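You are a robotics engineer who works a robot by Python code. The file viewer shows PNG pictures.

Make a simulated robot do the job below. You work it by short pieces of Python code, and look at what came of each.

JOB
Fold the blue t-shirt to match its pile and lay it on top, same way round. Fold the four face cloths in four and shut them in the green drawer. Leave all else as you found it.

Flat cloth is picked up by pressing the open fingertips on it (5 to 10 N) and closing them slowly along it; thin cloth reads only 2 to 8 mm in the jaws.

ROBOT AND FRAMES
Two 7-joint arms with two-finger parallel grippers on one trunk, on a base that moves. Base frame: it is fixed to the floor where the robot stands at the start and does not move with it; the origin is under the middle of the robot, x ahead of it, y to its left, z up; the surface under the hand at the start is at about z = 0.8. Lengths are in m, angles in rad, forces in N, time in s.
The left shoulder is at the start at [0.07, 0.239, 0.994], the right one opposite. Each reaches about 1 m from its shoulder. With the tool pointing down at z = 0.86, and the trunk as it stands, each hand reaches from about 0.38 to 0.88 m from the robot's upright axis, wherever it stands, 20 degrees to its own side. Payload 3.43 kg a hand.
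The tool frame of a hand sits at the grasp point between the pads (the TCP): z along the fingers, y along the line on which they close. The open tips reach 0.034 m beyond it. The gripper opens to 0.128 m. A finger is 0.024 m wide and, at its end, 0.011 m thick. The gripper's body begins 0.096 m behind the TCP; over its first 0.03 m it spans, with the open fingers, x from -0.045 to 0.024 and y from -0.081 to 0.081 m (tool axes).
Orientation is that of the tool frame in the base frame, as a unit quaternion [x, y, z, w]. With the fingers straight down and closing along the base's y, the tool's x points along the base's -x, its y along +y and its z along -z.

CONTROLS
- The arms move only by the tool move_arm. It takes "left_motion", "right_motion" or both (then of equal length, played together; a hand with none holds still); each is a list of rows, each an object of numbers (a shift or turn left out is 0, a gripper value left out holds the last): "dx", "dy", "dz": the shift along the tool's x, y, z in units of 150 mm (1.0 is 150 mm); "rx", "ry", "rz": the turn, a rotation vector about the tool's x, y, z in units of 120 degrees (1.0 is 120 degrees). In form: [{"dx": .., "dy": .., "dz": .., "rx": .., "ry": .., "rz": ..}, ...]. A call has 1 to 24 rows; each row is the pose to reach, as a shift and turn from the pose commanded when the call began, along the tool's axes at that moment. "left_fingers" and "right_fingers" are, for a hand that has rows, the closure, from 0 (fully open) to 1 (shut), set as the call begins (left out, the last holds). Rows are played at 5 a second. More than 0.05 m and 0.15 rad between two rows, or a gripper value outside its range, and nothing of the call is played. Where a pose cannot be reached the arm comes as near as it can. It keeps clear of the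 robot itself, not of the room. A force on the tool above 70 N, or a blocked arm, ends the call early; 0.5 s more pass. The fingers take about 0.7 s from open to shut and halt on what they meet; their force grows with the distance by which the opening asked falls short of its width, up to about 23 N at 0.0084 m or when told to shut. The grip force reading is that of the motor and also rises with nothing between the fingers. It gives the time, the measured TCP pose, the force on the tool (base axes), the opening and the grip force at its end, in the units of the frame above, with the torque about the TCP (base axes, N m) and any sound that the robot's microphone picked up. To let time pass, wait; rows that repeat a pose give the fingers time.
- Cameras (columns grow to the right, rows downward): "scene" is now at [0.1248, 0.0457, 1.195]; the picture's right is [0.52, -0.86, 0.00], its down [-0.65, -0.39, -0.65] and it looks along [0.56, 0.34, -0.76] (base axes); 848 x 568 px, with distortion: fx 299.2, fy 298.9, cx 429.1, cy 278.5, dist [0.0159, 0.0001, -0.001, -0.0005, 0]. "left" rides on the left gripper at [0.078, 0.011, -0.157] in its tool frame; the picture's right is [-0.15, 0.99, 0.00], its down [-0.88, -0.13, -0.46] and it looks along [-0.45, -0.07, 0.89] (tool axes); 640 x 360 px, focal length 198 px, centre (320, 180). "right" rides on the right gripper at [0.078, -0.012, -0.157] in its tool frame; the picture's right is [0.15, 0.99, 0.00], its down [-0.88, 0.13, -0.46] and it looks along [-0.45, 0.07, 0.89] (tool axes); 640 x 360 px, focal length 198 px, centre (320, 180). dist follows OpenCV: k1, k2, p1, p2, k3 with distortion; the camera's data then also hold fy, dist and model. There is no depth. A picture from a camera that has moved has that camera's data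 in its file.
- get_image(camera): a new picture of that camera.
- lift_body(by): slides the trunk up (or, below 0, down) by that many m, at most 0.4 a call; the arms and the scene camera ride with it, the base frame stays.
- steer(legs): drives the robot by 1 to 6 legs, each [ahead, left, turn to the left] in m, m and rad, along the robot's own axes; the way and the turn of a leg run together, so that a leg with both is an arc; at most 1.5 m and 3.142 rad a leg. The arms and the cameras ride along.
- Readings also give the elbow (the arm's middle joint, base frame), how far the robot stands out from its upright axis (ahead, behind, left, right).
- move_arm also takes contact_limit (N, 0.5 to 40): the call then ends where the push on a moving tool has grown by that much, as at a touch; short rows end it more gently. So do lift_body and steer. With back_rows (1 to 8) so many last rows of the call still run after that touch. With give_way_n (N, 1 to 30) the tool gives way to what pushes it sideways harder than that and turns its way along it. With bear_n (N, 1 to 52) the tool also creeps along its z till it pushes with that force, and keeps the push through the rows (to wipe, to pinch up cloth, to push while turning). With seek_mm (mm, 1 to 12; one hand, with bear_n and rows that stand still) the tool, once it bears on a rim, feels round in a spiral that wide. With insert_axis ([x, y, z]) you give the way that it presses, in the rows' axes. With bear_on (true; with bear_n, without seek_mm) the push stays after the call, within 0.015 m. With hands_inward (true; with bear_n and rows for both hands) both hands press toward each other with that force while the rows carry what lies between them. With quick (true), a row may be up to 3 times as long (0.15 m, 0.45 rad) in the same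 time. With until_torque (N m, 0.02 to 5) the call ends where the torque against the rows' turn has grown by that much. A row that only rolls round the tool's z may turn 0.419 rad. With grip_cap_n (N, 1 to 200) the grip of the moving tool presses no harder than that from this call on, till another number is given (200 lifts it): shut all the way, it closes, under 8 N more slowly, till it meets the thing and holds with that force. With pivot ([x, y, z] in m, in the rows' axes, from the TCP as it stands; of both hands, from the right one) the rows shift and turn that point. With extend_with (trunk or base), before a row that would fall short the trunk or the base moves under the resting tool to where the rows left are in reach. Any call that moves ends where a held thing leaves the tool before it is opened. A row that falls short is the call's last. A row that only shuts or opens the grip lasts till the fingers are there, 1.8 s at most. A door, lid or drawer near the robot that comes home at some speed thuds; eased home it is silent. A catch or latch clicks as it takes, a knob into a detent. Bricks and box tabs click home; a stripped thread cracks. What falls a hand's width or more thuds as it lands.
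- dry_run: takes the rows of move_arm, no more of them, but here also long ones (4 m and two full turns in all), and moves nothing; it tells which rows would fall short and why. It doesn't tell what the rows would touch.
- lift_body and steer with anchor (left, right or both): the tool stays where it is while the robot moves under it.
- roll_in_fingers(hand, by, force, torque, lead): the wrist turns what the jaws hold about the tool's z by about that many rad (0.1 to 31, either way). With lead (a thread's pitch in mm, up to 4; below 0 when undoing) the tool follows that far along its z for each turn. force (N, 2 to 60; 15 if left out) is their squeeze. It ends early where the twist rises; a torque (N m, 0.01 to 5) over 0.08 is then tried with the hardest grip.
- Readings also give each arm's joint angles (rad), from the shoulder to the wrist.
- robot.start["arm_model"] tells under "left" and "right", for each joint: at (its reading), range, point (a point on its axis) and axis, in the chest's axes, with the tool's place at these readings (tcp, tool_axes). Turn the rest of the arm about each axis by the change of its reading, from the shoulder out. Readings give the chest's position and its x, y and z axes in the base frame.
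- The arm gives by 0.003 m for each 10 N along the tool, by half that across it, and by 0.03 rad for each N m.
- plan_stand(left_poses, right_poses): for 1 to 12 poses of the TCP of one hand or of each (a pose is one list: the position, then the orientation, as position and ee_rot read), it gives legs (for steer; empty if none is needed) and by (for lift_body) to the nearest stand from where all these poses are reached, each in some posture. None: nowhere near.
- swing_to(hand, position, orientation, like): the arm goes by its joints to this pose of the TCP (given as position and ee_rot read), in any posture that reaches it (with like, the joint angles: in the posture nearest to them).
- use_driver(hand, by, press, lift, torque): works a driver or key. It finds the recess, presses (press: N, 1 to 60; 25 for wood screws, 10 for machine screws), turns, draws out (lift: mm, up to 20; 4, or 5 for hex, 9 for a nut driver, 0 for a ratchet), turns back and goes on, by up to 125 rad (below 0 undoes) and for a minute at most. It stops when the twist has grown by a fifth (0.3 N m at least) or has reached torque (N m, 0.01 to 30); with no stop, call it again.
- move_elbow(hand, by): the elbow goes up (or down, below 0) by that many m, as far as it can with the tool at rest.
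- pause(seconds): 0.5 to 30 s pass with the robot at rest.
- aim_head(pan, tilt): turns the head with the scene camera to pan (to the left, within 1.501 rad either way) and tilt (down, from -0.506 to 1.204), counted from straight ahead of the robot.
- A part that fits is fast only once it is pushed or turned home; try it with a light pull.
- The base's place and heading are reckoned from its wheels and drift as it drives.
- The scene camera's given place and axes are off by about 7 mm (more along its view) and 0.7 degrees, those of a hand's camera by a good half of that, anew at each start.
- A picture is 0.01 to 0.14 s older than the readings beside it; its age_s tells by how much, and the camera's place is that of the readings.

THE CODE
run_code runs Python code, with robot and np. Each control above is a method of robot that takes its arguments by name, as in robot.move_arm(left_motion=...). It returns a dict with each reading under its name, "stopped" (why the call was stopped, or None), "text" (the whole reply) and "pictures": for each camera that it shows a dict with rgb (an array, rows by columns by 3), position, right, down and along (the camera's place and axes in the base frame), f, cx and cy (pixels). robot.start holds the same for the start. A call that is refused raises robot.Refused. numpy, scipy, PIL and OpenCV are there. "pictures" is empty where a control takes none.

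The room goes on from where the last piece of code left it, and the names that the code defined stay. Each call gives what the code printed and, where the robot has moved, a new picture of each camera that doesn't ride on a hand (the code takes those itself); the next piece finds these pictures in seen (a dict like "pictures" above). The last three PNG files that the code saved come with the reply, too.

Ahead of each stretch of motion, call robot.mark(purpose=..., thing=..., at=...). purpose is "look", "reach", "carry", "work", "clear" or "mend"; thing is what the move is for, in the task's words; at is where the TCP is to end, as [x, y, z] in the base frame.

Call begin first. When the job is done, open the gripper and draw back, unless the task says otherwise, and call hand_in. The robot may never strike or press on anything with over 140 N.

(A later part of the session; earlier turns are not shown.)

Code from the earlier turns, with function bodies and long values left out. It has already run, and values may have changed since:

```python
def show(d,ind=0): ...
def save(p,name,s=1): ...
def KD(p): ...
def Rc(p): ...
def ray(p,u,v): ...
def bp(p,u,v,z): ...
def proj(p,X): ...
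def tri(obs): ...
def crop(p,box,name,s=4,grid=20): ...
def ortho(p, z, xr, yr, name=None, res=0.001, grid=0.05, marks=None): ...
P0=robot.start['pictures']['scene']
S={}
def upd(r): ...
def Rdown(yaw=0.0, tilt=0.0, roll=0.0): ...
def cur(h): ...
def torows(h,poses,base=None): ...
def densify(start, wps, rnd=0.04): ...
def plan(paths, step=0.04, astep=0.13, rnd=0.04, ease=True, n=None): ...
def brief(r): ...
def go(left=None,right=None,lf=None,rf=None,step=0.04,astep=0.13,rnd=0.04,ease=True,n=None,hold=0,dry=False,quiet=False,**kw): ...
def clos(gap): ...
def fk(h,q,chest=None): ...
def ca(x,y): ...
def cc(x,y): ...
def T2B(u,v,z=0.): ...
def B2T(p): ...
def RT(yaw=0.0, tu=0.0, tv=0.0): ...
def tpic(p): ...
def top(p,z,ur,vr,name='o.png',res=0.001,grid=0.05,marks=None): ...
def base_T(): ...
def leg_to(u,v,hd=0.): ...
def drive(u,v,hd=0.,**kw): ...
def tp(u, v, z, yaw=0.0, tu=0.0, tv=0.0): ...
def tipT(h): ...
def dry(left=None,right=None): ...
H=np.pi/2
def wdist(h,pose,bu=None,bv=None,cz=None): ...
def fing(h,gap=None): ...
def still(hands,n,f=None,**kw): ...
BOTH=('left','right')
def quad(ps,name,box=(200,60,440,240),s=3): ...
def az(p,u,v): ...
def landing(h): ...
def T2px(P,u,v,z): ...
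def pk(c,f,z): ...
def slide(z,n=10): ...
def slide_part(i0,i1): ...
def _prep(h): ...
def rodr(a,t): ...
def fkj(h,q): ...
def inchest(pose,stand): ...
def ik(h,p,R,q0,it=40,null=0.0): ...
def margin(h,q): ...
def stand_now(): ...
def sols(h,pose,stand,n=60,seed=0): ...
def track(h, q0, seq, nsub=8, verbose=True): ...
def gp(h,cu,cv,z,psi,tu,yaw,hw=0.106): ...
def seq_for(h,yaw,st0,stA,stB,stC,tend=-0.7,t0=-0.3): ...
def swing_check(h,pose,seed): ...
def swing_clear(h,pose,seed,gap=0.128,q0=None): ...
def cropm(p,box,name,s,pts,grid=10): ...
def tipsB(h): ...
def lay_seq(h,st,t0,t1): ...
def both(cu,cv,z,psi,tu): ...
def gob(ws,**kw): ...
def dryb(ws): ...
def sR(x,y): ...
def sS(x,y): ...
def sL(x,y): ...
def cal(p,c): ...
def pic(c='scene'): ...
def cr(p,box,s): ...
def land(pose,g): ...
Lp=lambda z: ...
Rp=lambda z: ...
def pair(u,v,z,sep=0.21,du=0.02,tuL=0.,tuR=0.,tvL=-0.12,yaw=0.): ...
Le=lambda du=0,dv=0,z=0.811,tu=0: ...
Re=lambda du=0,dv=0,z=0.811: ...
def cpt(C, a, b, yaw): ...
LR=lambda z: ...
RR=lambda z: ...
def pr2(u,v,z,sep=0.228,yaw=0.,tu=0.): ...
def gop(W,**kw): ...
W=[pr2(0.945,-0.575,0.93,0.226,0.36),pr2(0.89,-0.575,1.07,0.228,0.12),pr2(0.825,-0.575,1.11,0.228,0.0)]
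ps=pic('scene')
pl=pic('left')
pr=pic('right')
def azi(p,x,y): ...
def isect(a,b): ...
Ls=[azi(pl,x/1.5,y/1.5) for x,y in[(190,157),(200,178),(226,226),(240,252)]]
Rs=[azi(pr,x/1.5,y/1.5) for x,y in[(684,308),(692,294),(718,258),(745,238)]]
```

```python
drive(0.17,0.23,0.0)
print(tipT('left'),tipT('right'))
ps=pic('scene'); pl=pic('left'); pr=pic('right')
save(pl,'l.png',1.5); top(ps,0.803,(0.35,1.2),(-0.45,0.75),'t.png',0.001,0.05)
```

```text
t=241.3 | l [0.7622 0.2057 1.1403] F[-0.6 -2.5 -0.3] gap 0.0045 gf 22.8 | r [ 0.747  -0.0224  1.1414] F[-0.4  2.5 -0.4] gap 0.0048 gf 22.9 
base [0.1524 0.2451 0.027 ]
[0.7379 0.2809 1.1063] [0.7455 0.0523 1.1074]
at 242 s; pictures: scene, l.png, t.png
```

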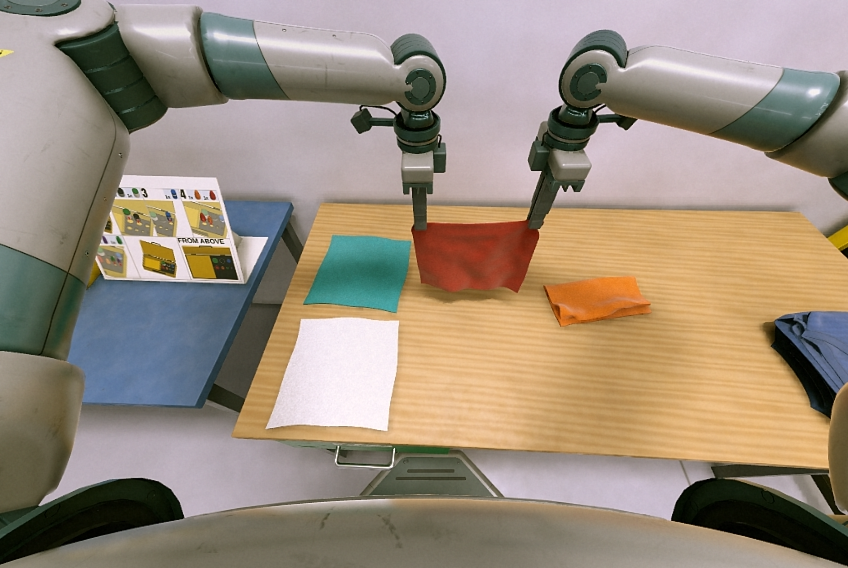

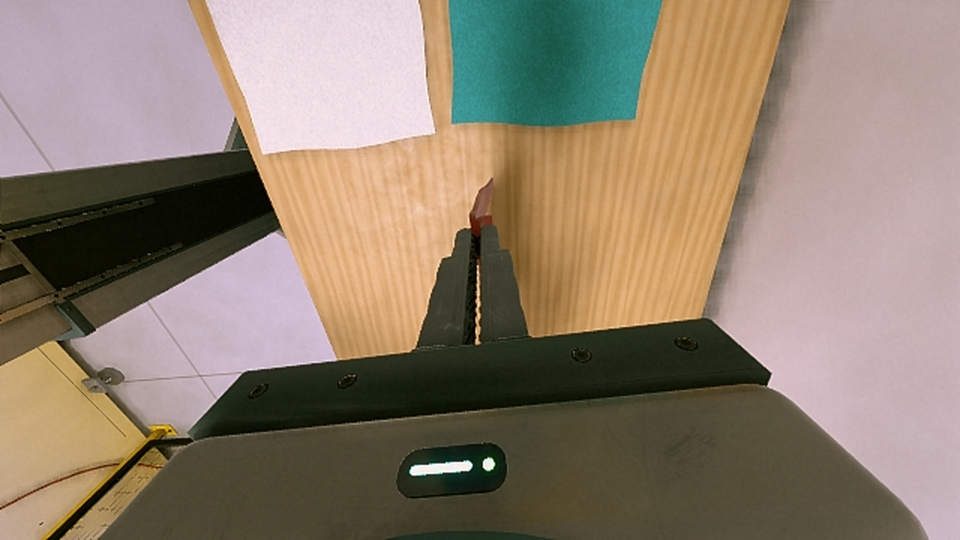

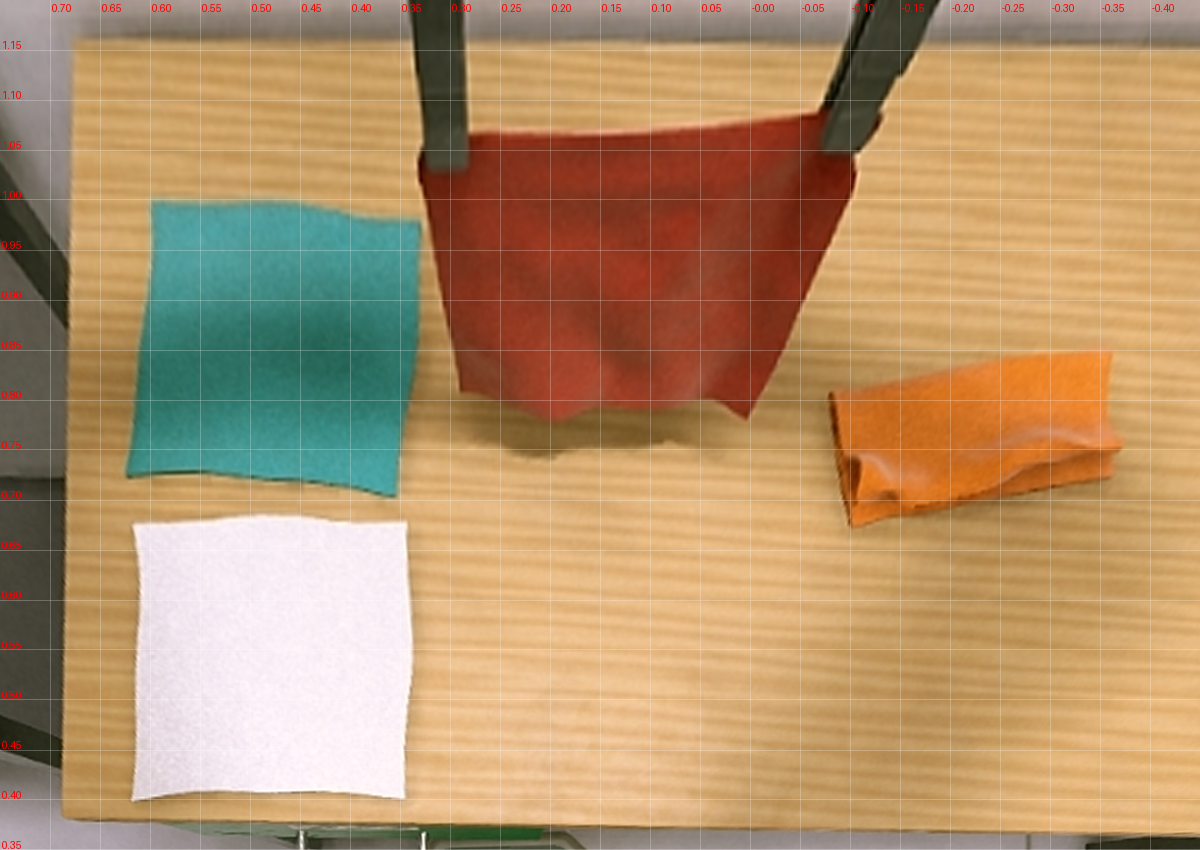

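```python
W=[pr2(0.745,0.14,1.045,0.224),pr2(0.68,0.14,0.985,0.224),pr2(0.575,0.14,0.885,0.224)]
robot.mark(purpose='work',thing='red face cloth',at=list(map(float,W[-1][0][0])))
gop(W,step=0.03,rnd=0.03)
ps=pic('scene'); pl=pic('left'); pr=pic('right')
top(pl,0.803,(0.5,0.8),(0.1,0.4),'l.png',0.0004,0.02); top(pr,0.803,(0.5,0.8),(-0.1,0.2),'r.png',0.0004,0.02); top(ps,0.803,(0.5,0.85),(-0.08,0.36),'t.png',0.0005,0.02)
print(tipT('left'),tipT('right'))
```

```text
t=245.6 | l [0.5967 0.1914 0.9191] F[ 0.4 -0.2 -0.1] gap 0.0045 gf 23.5 | r [ 0.5754 -0.0309  0.9184] F[-0.2  0.1 -0.3] gap 0.0045 gf 22.9 
   > left joints allow a turn about the tool's z of: [3.491, -3.142]
   > right joints allow a turn about the tool's z of: [3.491, -3.142]
[0.5747 0.25   0.8851] [0.5756 0.0269 0.8844]
at 246 s; pictures: scene, l.png, r.png, t.png
```

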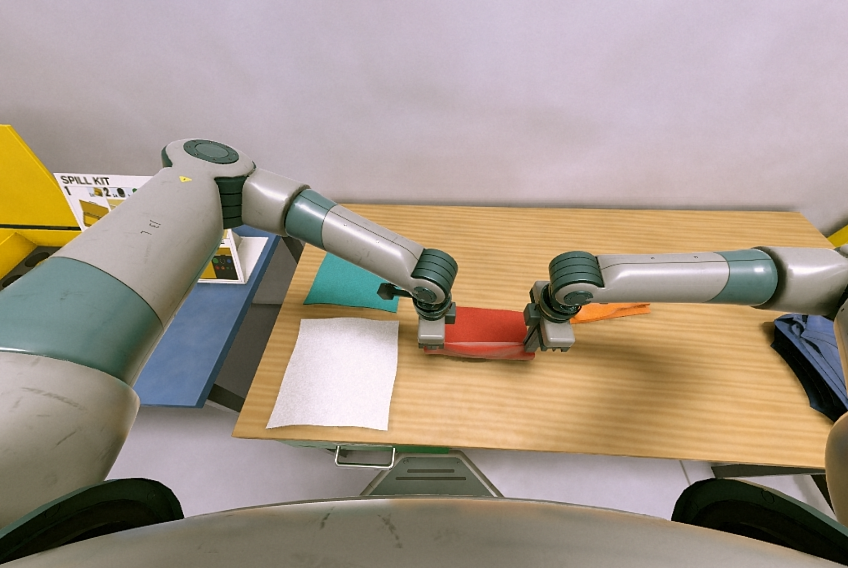

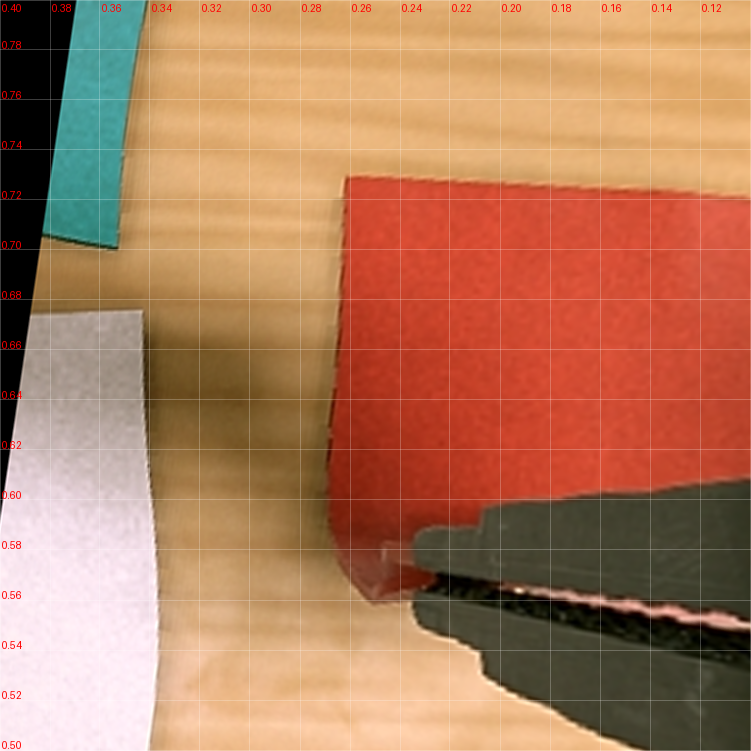

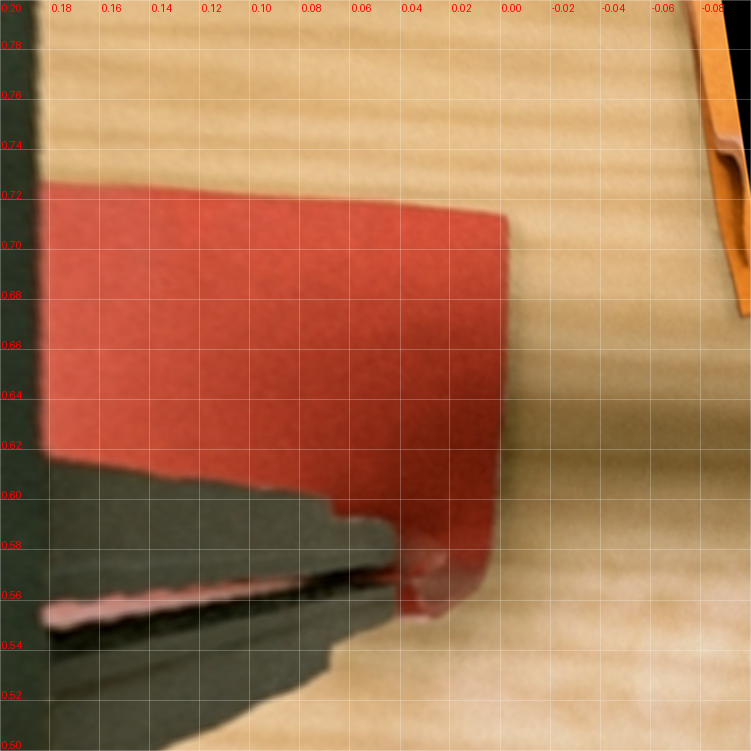

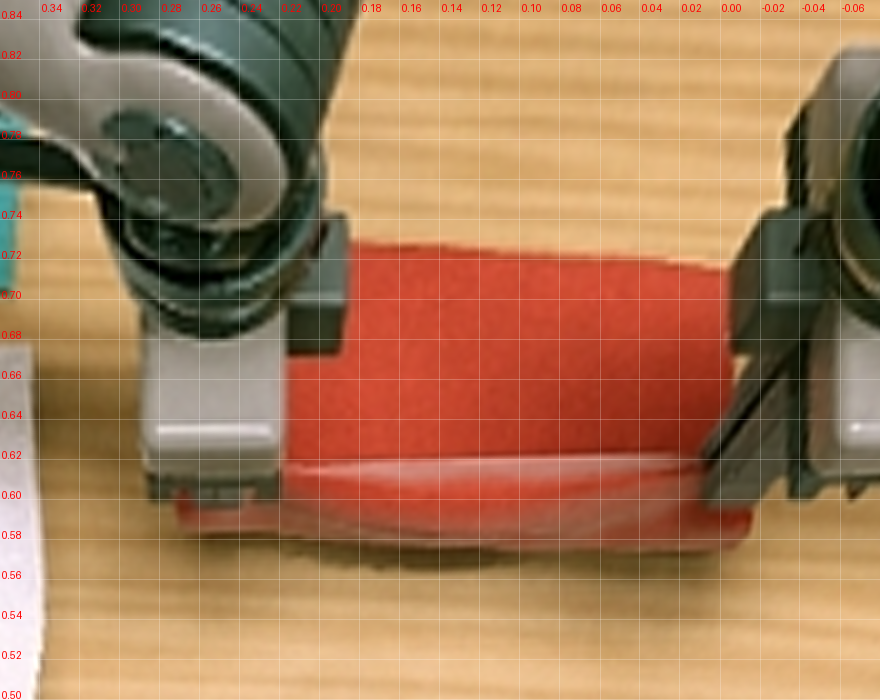

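```python
W=[pr2(0.62,0.136,0.868,0.225,-0.03),pr2(0.66,0.133,0.84,0.225,-0.056),pr2(0.677,0.1325,0.826,0.225,-0.06)]
robot.mark(purpose='work',thing='red face cloth',at=list(map(float,W[-1][0][0])))
gop(W,step=0.025,rnd=0.015)
ps=pic('scene'); pl=pic('left'); pr=pic('right')
top(pl,0.803,(0.55,0.8),(0.1,0.35),'l.png',0.0003,0.02); top(pr,0.803,(0.55,0.8),(-0.07,0.18),'r.png',0.0003,0.02); top(ps,0.803,(0.5,0.85),(-0.08,0.36),'t.png',0.0005,0.02)
print(tipT('left'),tipT('right'))
```

```text
t=247.7 | l [0.7045 0.1757 0.8598] F[-0.5 -1.2  0.4] gap 0.0045 gf 23.1 | r [ 0.6681 -0.0473  0.8603] F[-0.5  1.1  0.2] gap 0.0048 gf 23.1 
   > left joints allow a turn about the tool's z of: [2.793, -3.84]
   > right joints allow a turn about the tool's z of: [3.84, -2.967]
[0.6834 0.2451 0.8258] [0.6696 0.0196 0.8263]
at 248 s; pictures: scene, l.png, r.png, t.png
```

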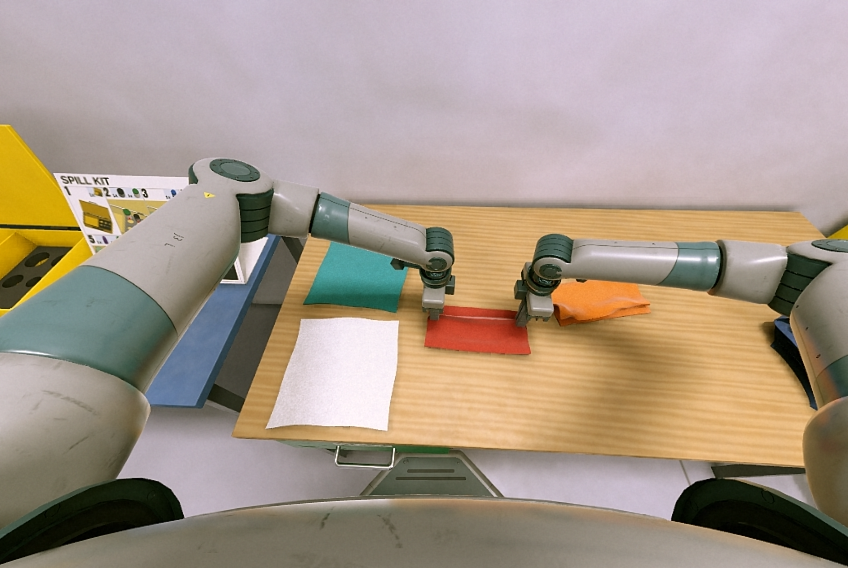

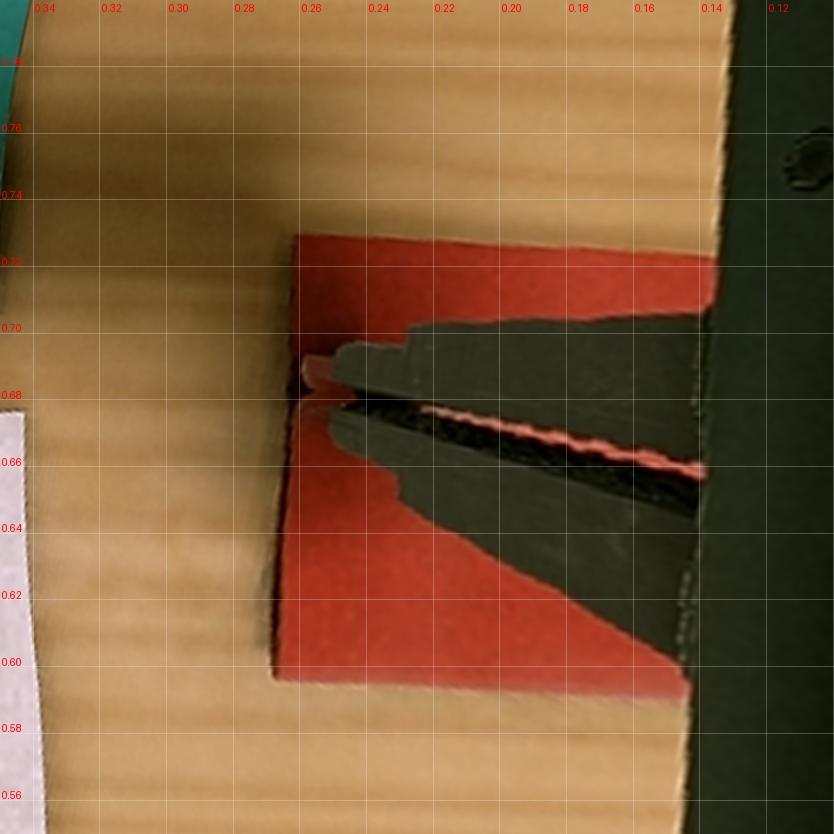

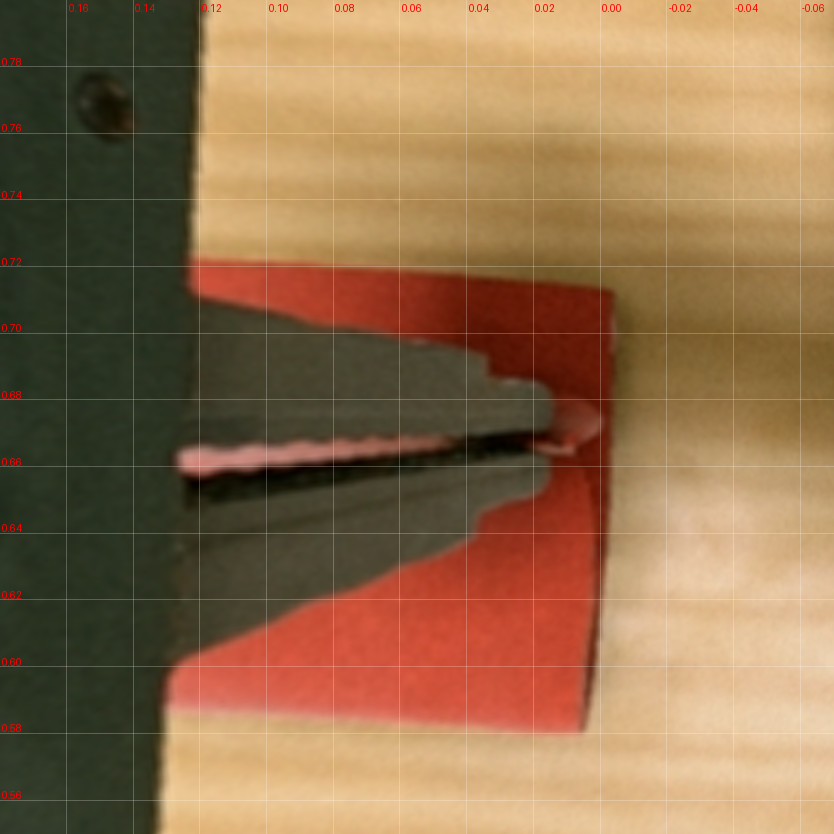

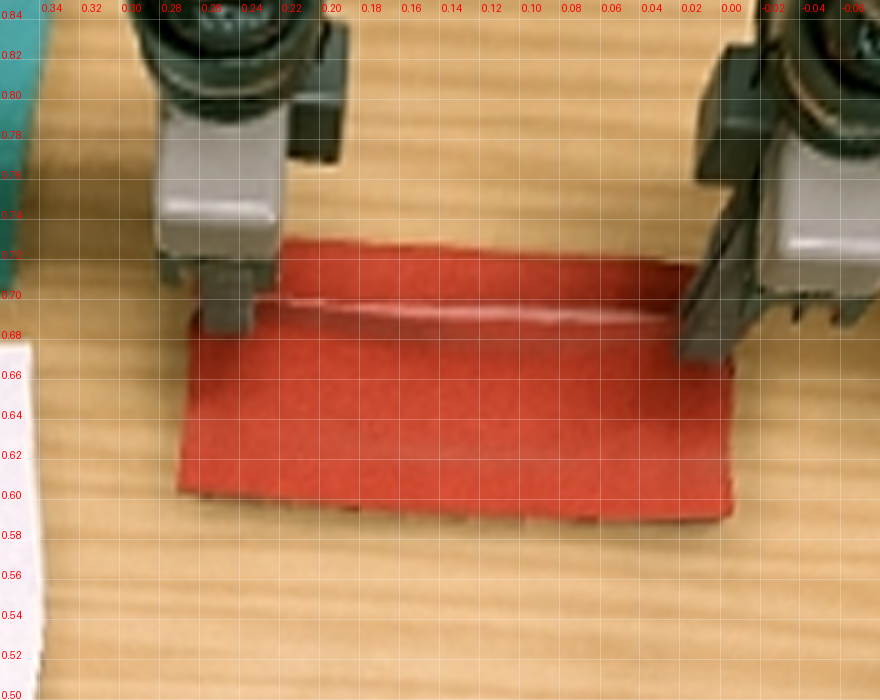

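```python
print(S['time_s'],tipT('left'),tipT('right'),S['left_finger_gap'],S['right_finger_gap'])
W=[pr2(0.686,0.132,0.828,0.225,-0.06),pr2(0.696,0.1315,0.832,0.225,-0.06),pr2(0.70,0.131,0.845,0.225,-0.06),pr2(0.70,0.131,0.885,0.225,-0.06)]
robot.mark(purpose='clear',thing='red face cloth',at=list(map(float,W[-1][0][0])))
a={h+'_motion':torows(h,[w[i] for w in W[:3]]+[pr2(0.70,0.131,0.865,0.225,-0.06)[i],W[3][i]],cur(h)) for i,h in enumerate(BOTH)}
r=upd(robot.move_arm(**a,left_fingers=float(clos(0.055)),right_fingers=float(clos(0.055)))); brief(r)
ps=pic('scene'); pl=pic('left'); pr=pic('right')
top(pl,0.806,(0.55,0.8),(0.1,0.35),'l.png',0.0003,0.02); top(pr,0.806,(0.55,0.8),(-0.07,0.18),'r.png',0.0003,0.02); top(ps,0.806,(0.5,0.85),(-0.08,0.36),'t.png',0.0005,0.02)
```

```text
247.7 [0.6834 0.2451 0.8258] [0.6696 0.0196 0.8263] 0.0045 0.0048
t=249.2 | l [0.7282 0.1715 0.9189] F[-0.1 -0.7 -0.1] gap 0.0546 gf 0.0 | r [ 0.6925 -0.0501  0.9184] F[-0.6  0.7 -0.3] gap 0.0555 gf 0.1 
   > left joints allow a turn about the tool's z of: [2.793, -3.665]
   > right joints allow a turn about the tool's z of: [3.491, -2.793]
at 249 s; pictures: scene, l.png, r.png, t.png
```

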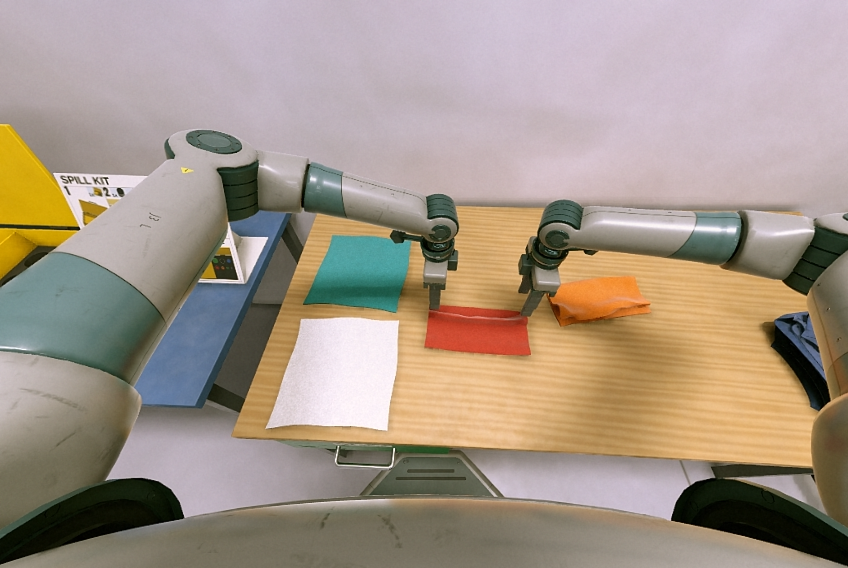

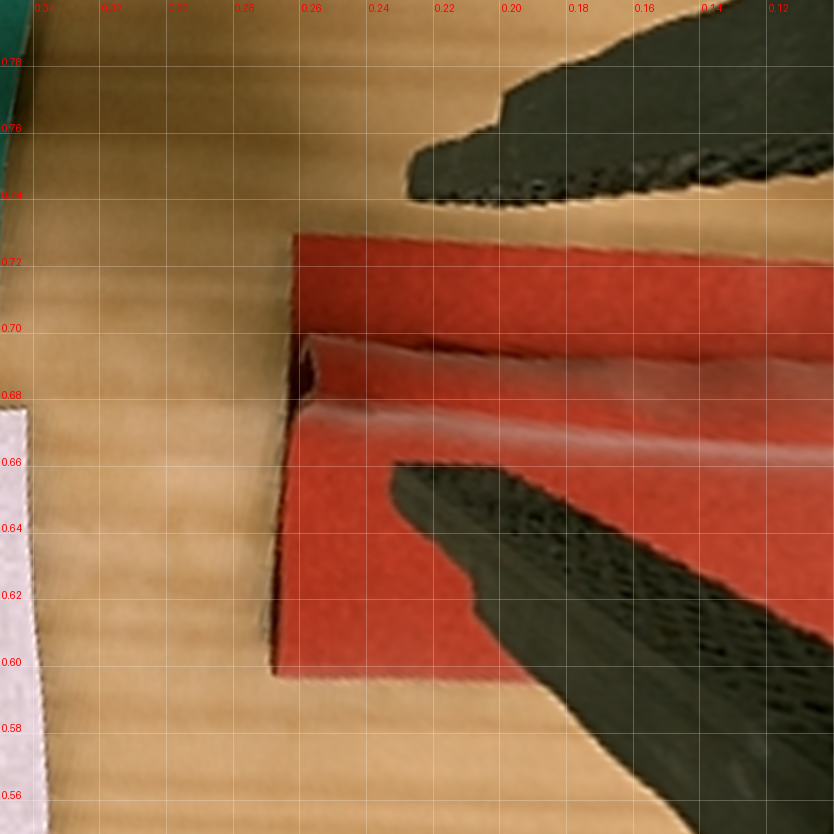

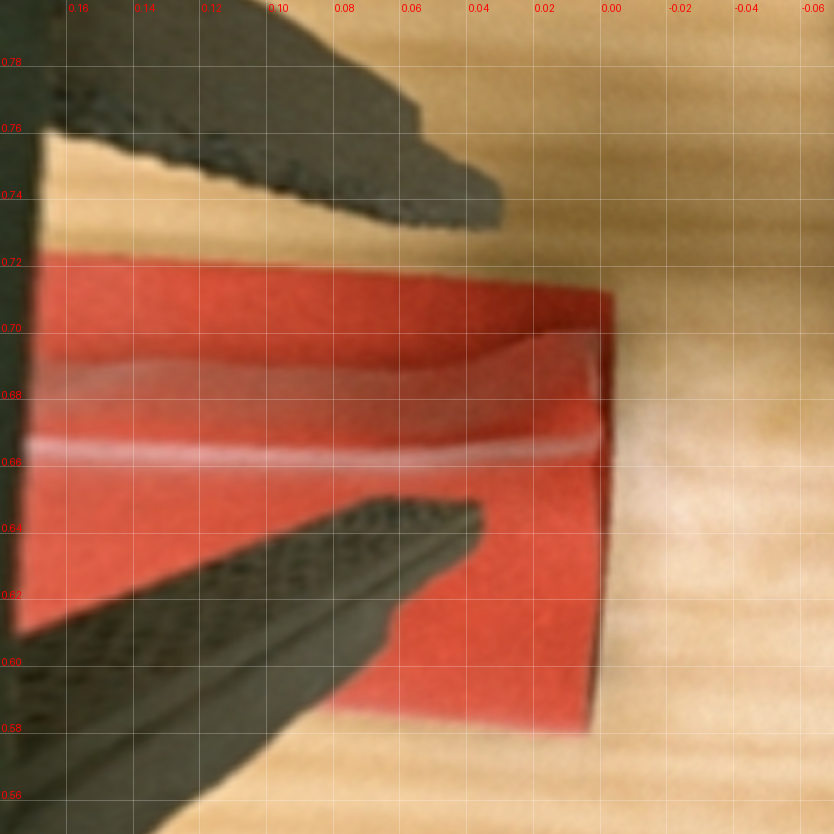

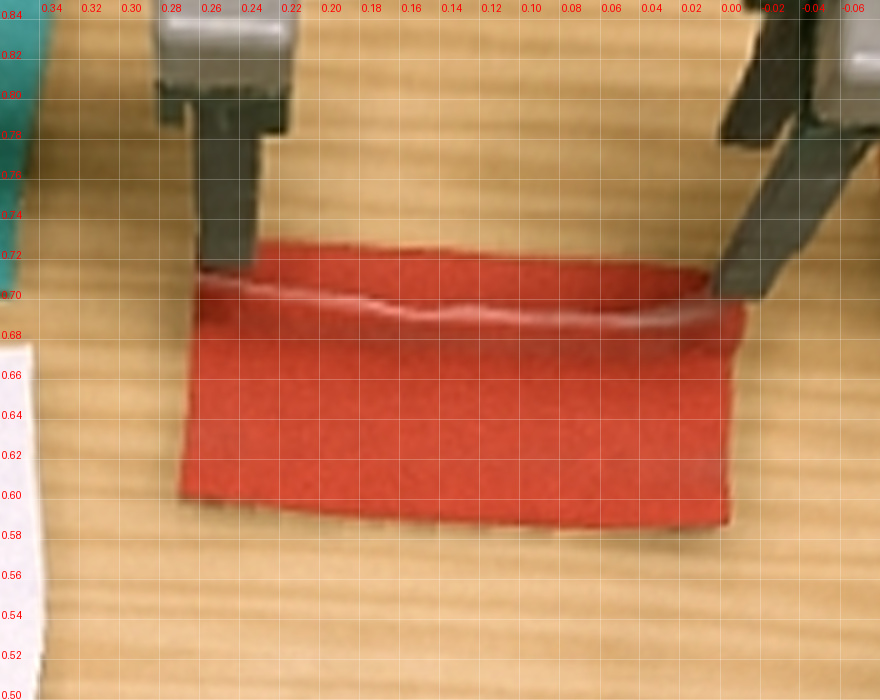

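```python
crop(pl,(220,90,380,210),'l.png',7,10); crop(pr,(260,80,420,200),'r.png',7,10); crop(ps,(415,290,665,365),'s.png',6,10)
print(np.round(B2T(pl['position']),3),np.round(B2T(pr['position']),3),np.round(B2T(ps['position']),3))
```

```text
[0.724 0.319 1.076] [ 0.701 -0.055  1.077] [0.289 0.246 1.545]
at 249 s; pictures: l.png, r.png, s.png
```

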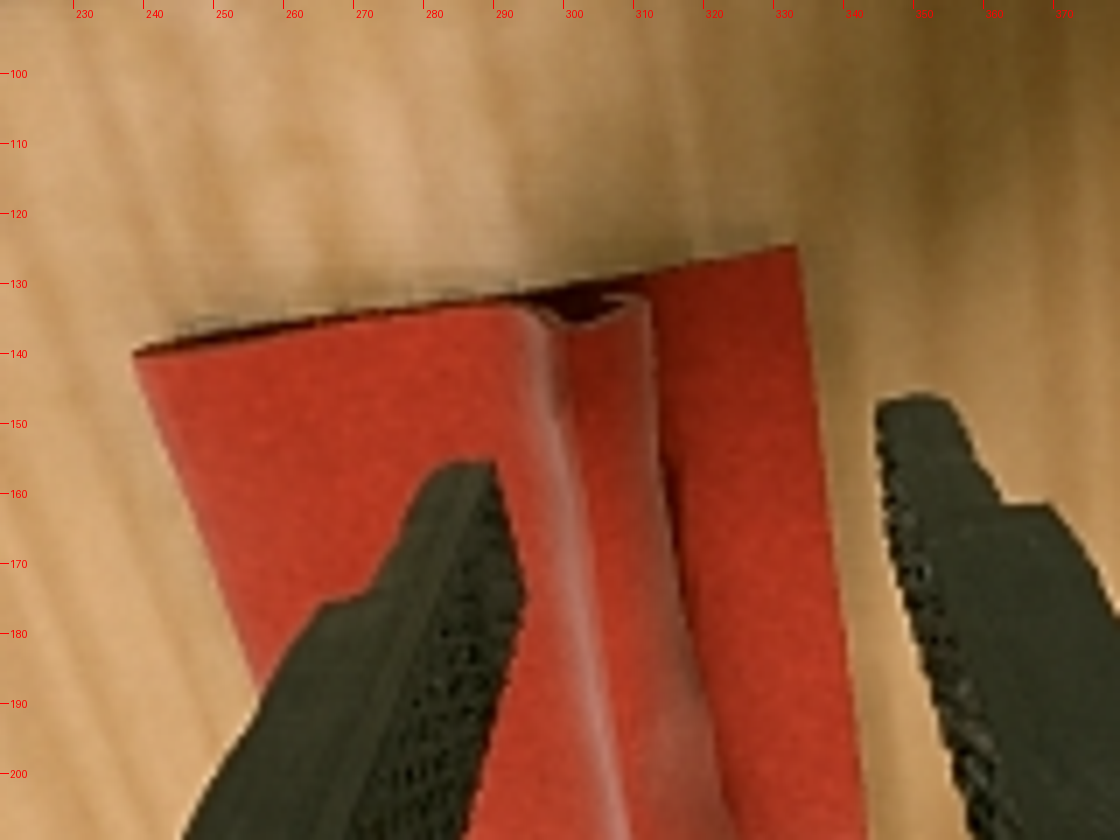

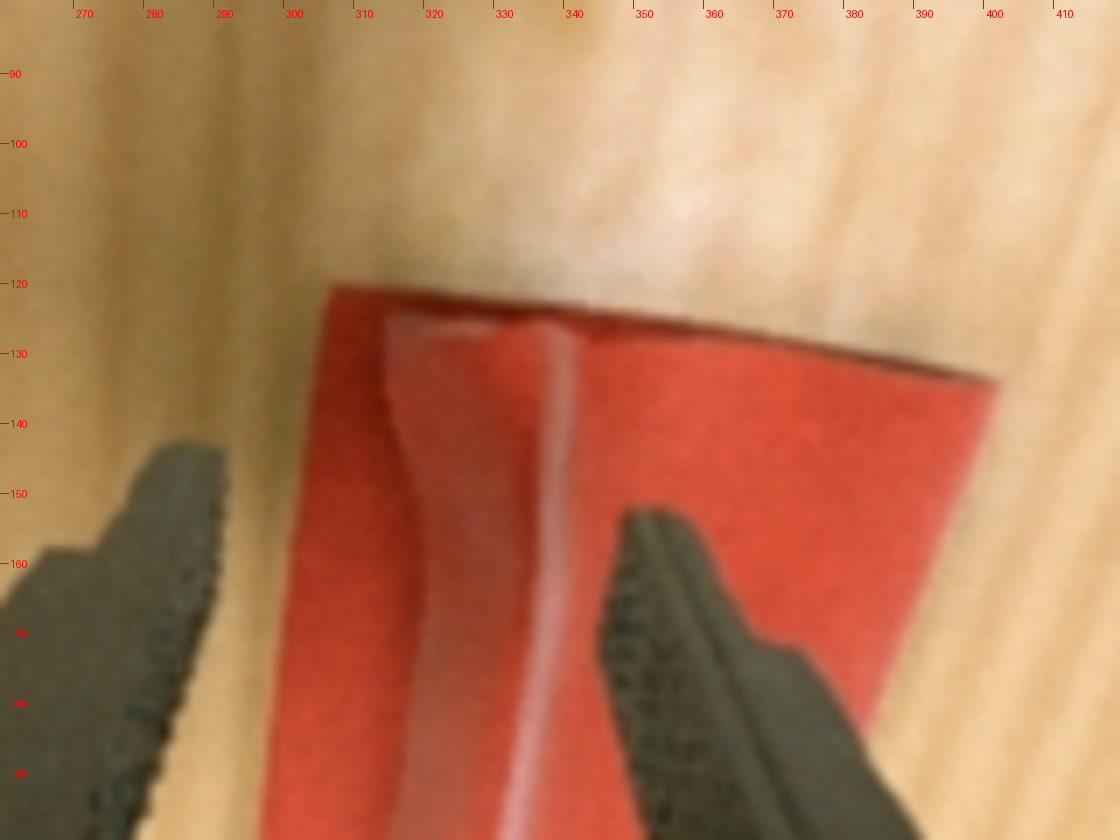

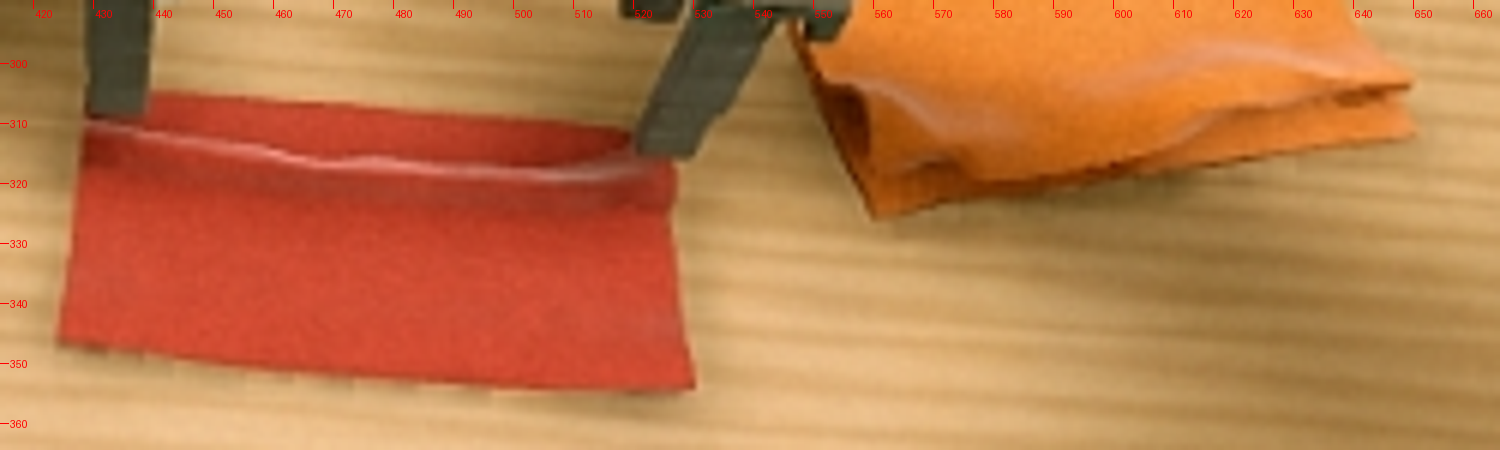

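```python
Ls=lambda d,z: tp(0.694+d,0.20,z,-H-0.04,0,-0.08)
Rs=lambda d,z: tp(0.691+d,0.045,z,-3*H-0.02,0,0.08)
robot.mark(purpose='mend',thing='red face cloth',at=list(map(float,Ls(-0.033,0.808)[0])))
go(left=[Ls(-0.018,0.845),Ls(-0.024,0.828),Ls(-0.031,0.818),Ls(-0.033,0.811)],right=[Rs(-0.018,0.845),Rs(-0.024,0.828),Rs(-0.031,0.818),Rs(-0.033,0.811)],lf=clos(0.036),rf=clos(0.036),step=0.014,rnd=0.004)
ps=pic('scene'); pl=pic('left'); pr=pic('right')
crop(pl,(220,60,400,220),'l.png',6,10); crop(pr,(240,60,420,220),'r.png',6,10); crop(ps,(415,280,565,365),'s.png',8,10)
print(tipT('left'),tipT('right'))
```

```text
t=251.4 | l [0.6782 0.135  0.8458] F[ 0.5 -0.2  1.6] gap 0.0357 gf 0.4 | r [ 0.6587 -0.0239  0.8451] F[-0.4  0.1  0.4] gap 0.0354 gf 0.1 
   > left joints allow a turn about the tool's z of: [2.967, -3.84]
   > right joints allow a turn about the tool's z of: [4.014, -2.967]
[0.6613 0.1992 0.8119] [0.6579 0.0446 0.8112]
at 251 s; pictures: scene, l.png, r.png, s.png
```

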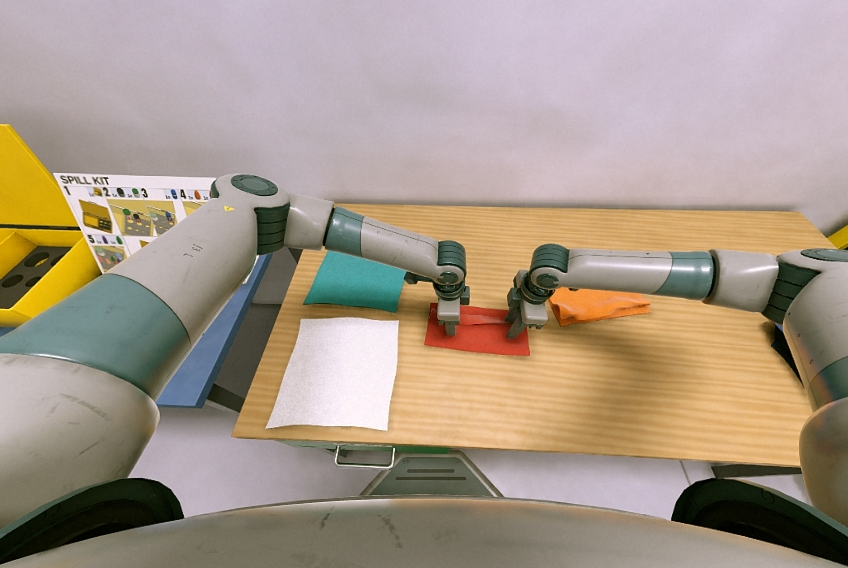

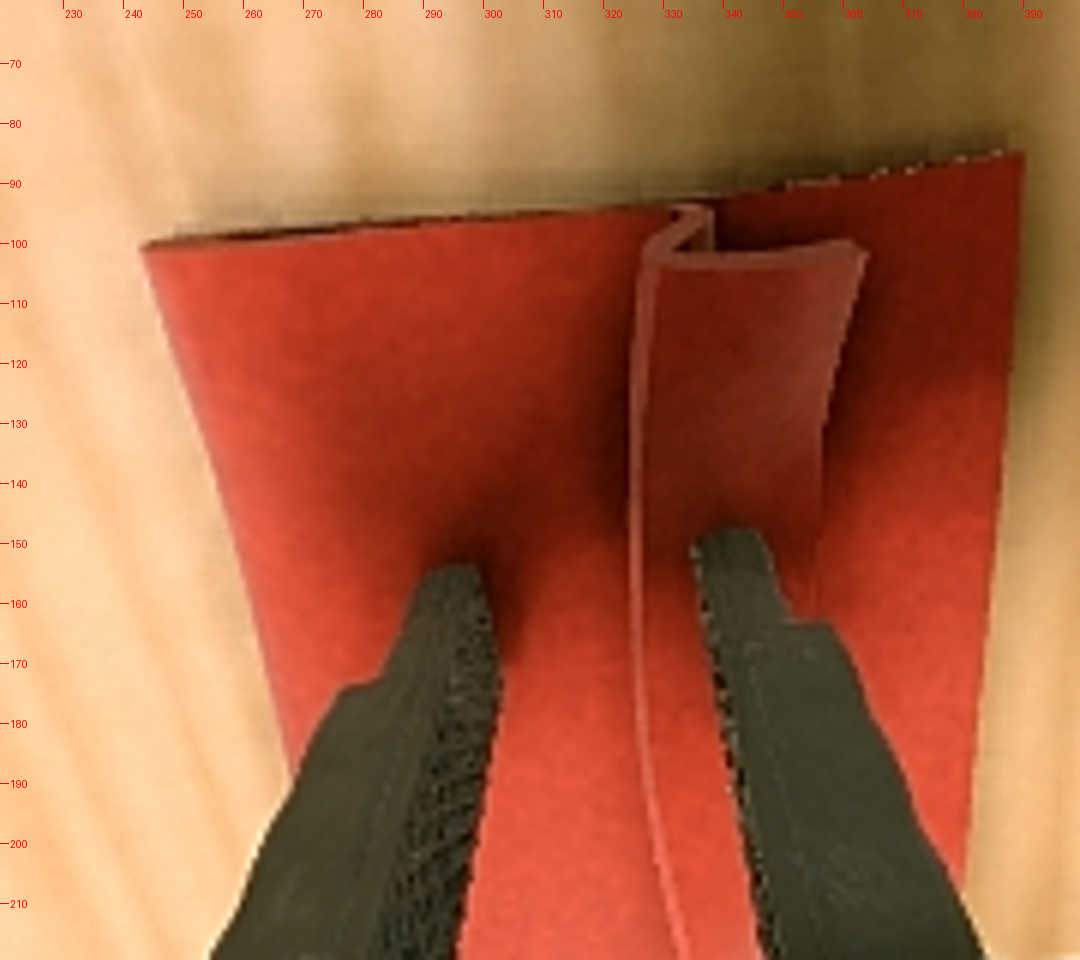

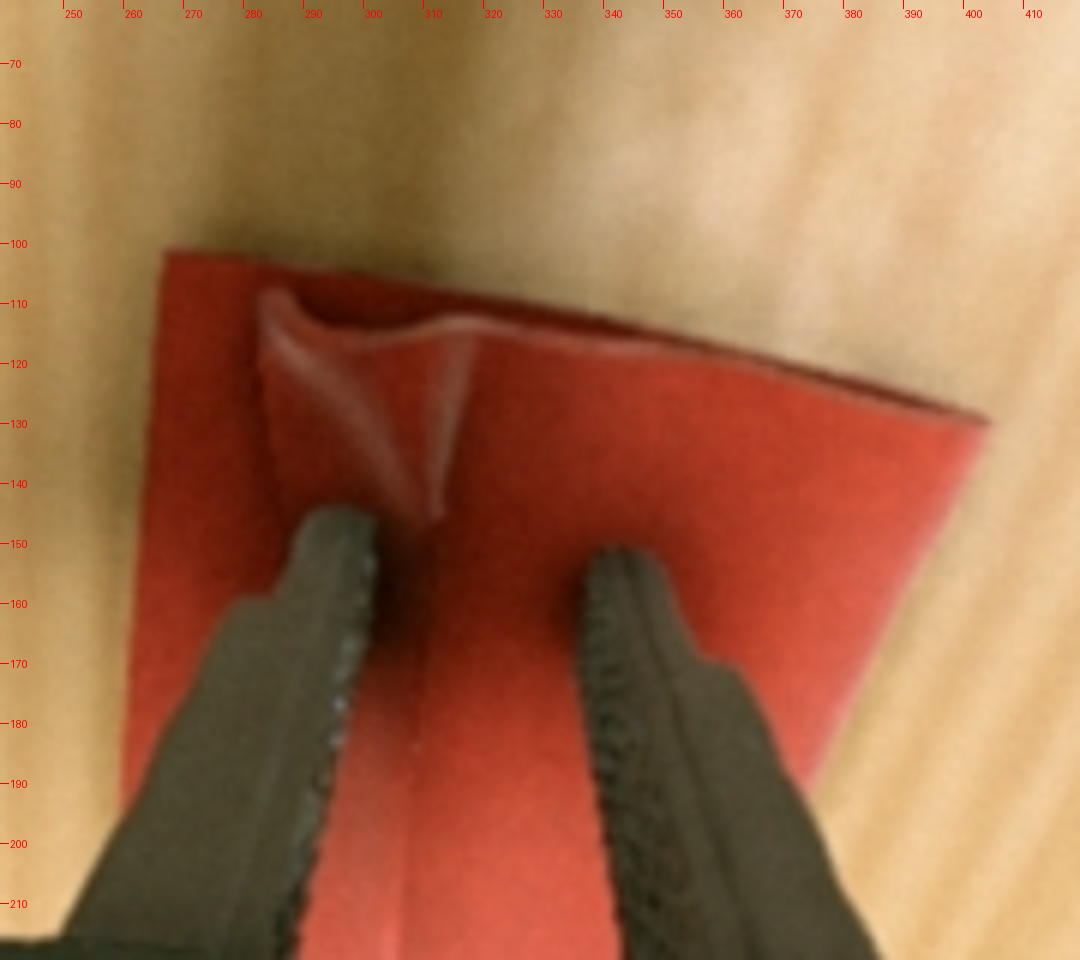

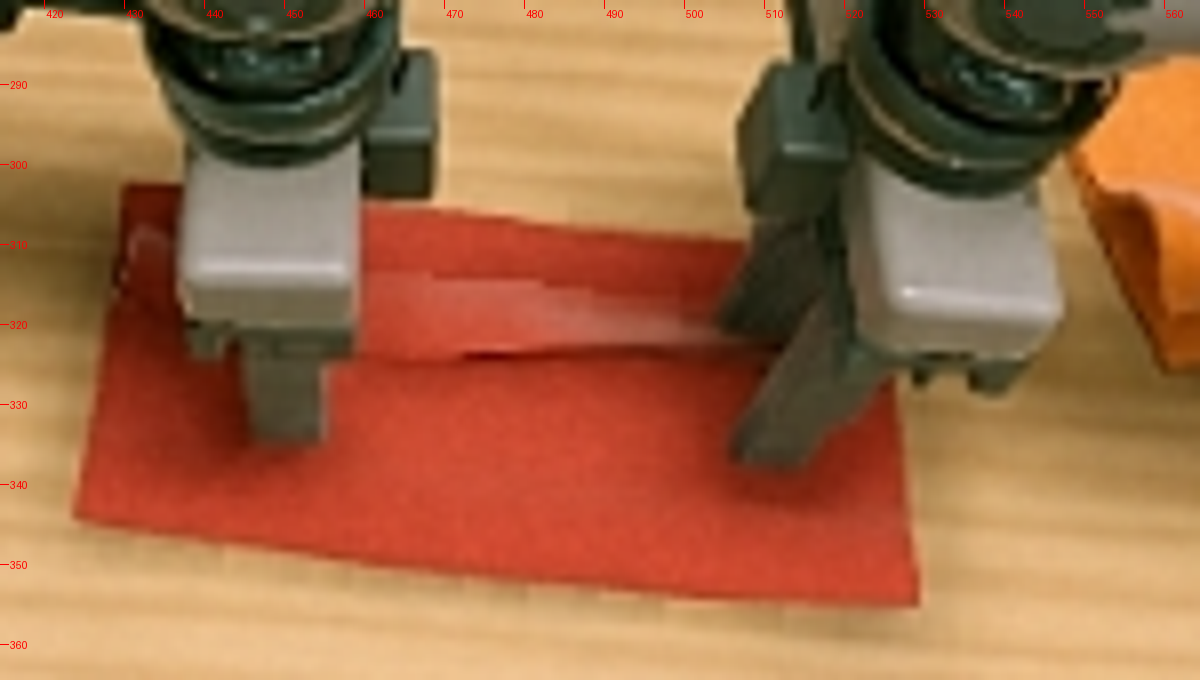

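```python
still(BOTH,3,bear_n=4)
zl,zr=tipT('left')[2],tipT('right')[2]
a=dict(left_motion=torows('left',[Ls(-0.033+d,zl) for d in(0.013,0.022,0.022)],cur('left')),right_motion=torows('right',[Rs(-0.033+d,zr) for d in(0.013,0.022,0.022)],cur('right')))
r=upd(robot.move_arm(**a,left_fingers=float(clos(0.066)),right_fingers=float(clos(0.064)),bear_n=4)); brief(r)
ps=pic('scene'); pl=pic('left'); pr=pic('right')
crop(pl,(220,60,400,220),'l.png',6,10); crop(pr,(240,60,420,220),'r.png',6,10); crop(ps,(415,280,565,365),'s.png',8,10)
print(tipT('left'),tipT('right'))
```

```text
t=252.2 | l [0.6782 0.135  0.8449] F[ 0.3 -0.4  2.5] gap 0.0357 gf 0.0 | r [ 0.6586 -0.0236  0.8433] F[ 0.  -0.3  2.3] gap 0.0354 gf 0.1 
   > left joints allow a turn about the tool's z of: [2.967, -3.84]
   > right joints allow a turn about the tool's z of: [4.014, -2.967]
t=253.3 | l [0.6988 0.134  0.844 ] F[-2.6  0.1  4.2] gap 0.0654 gf 0.0 | r [ 0.6806 -0.0253  0.8424] F[-1.5  1.2  1.9] gap 0.0642 gf 0.0 
   > left joints allow a turn about the tool's z of: [2.967, -3.84]
   > right joints allow a turn about the tool's z of: [4.189, -2.793]
[0.6819 0.2003 0.8101] [0.6795 0.0454 0.8085]
at 253 s; pictures: scene, l.png, r.png, s.png
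```

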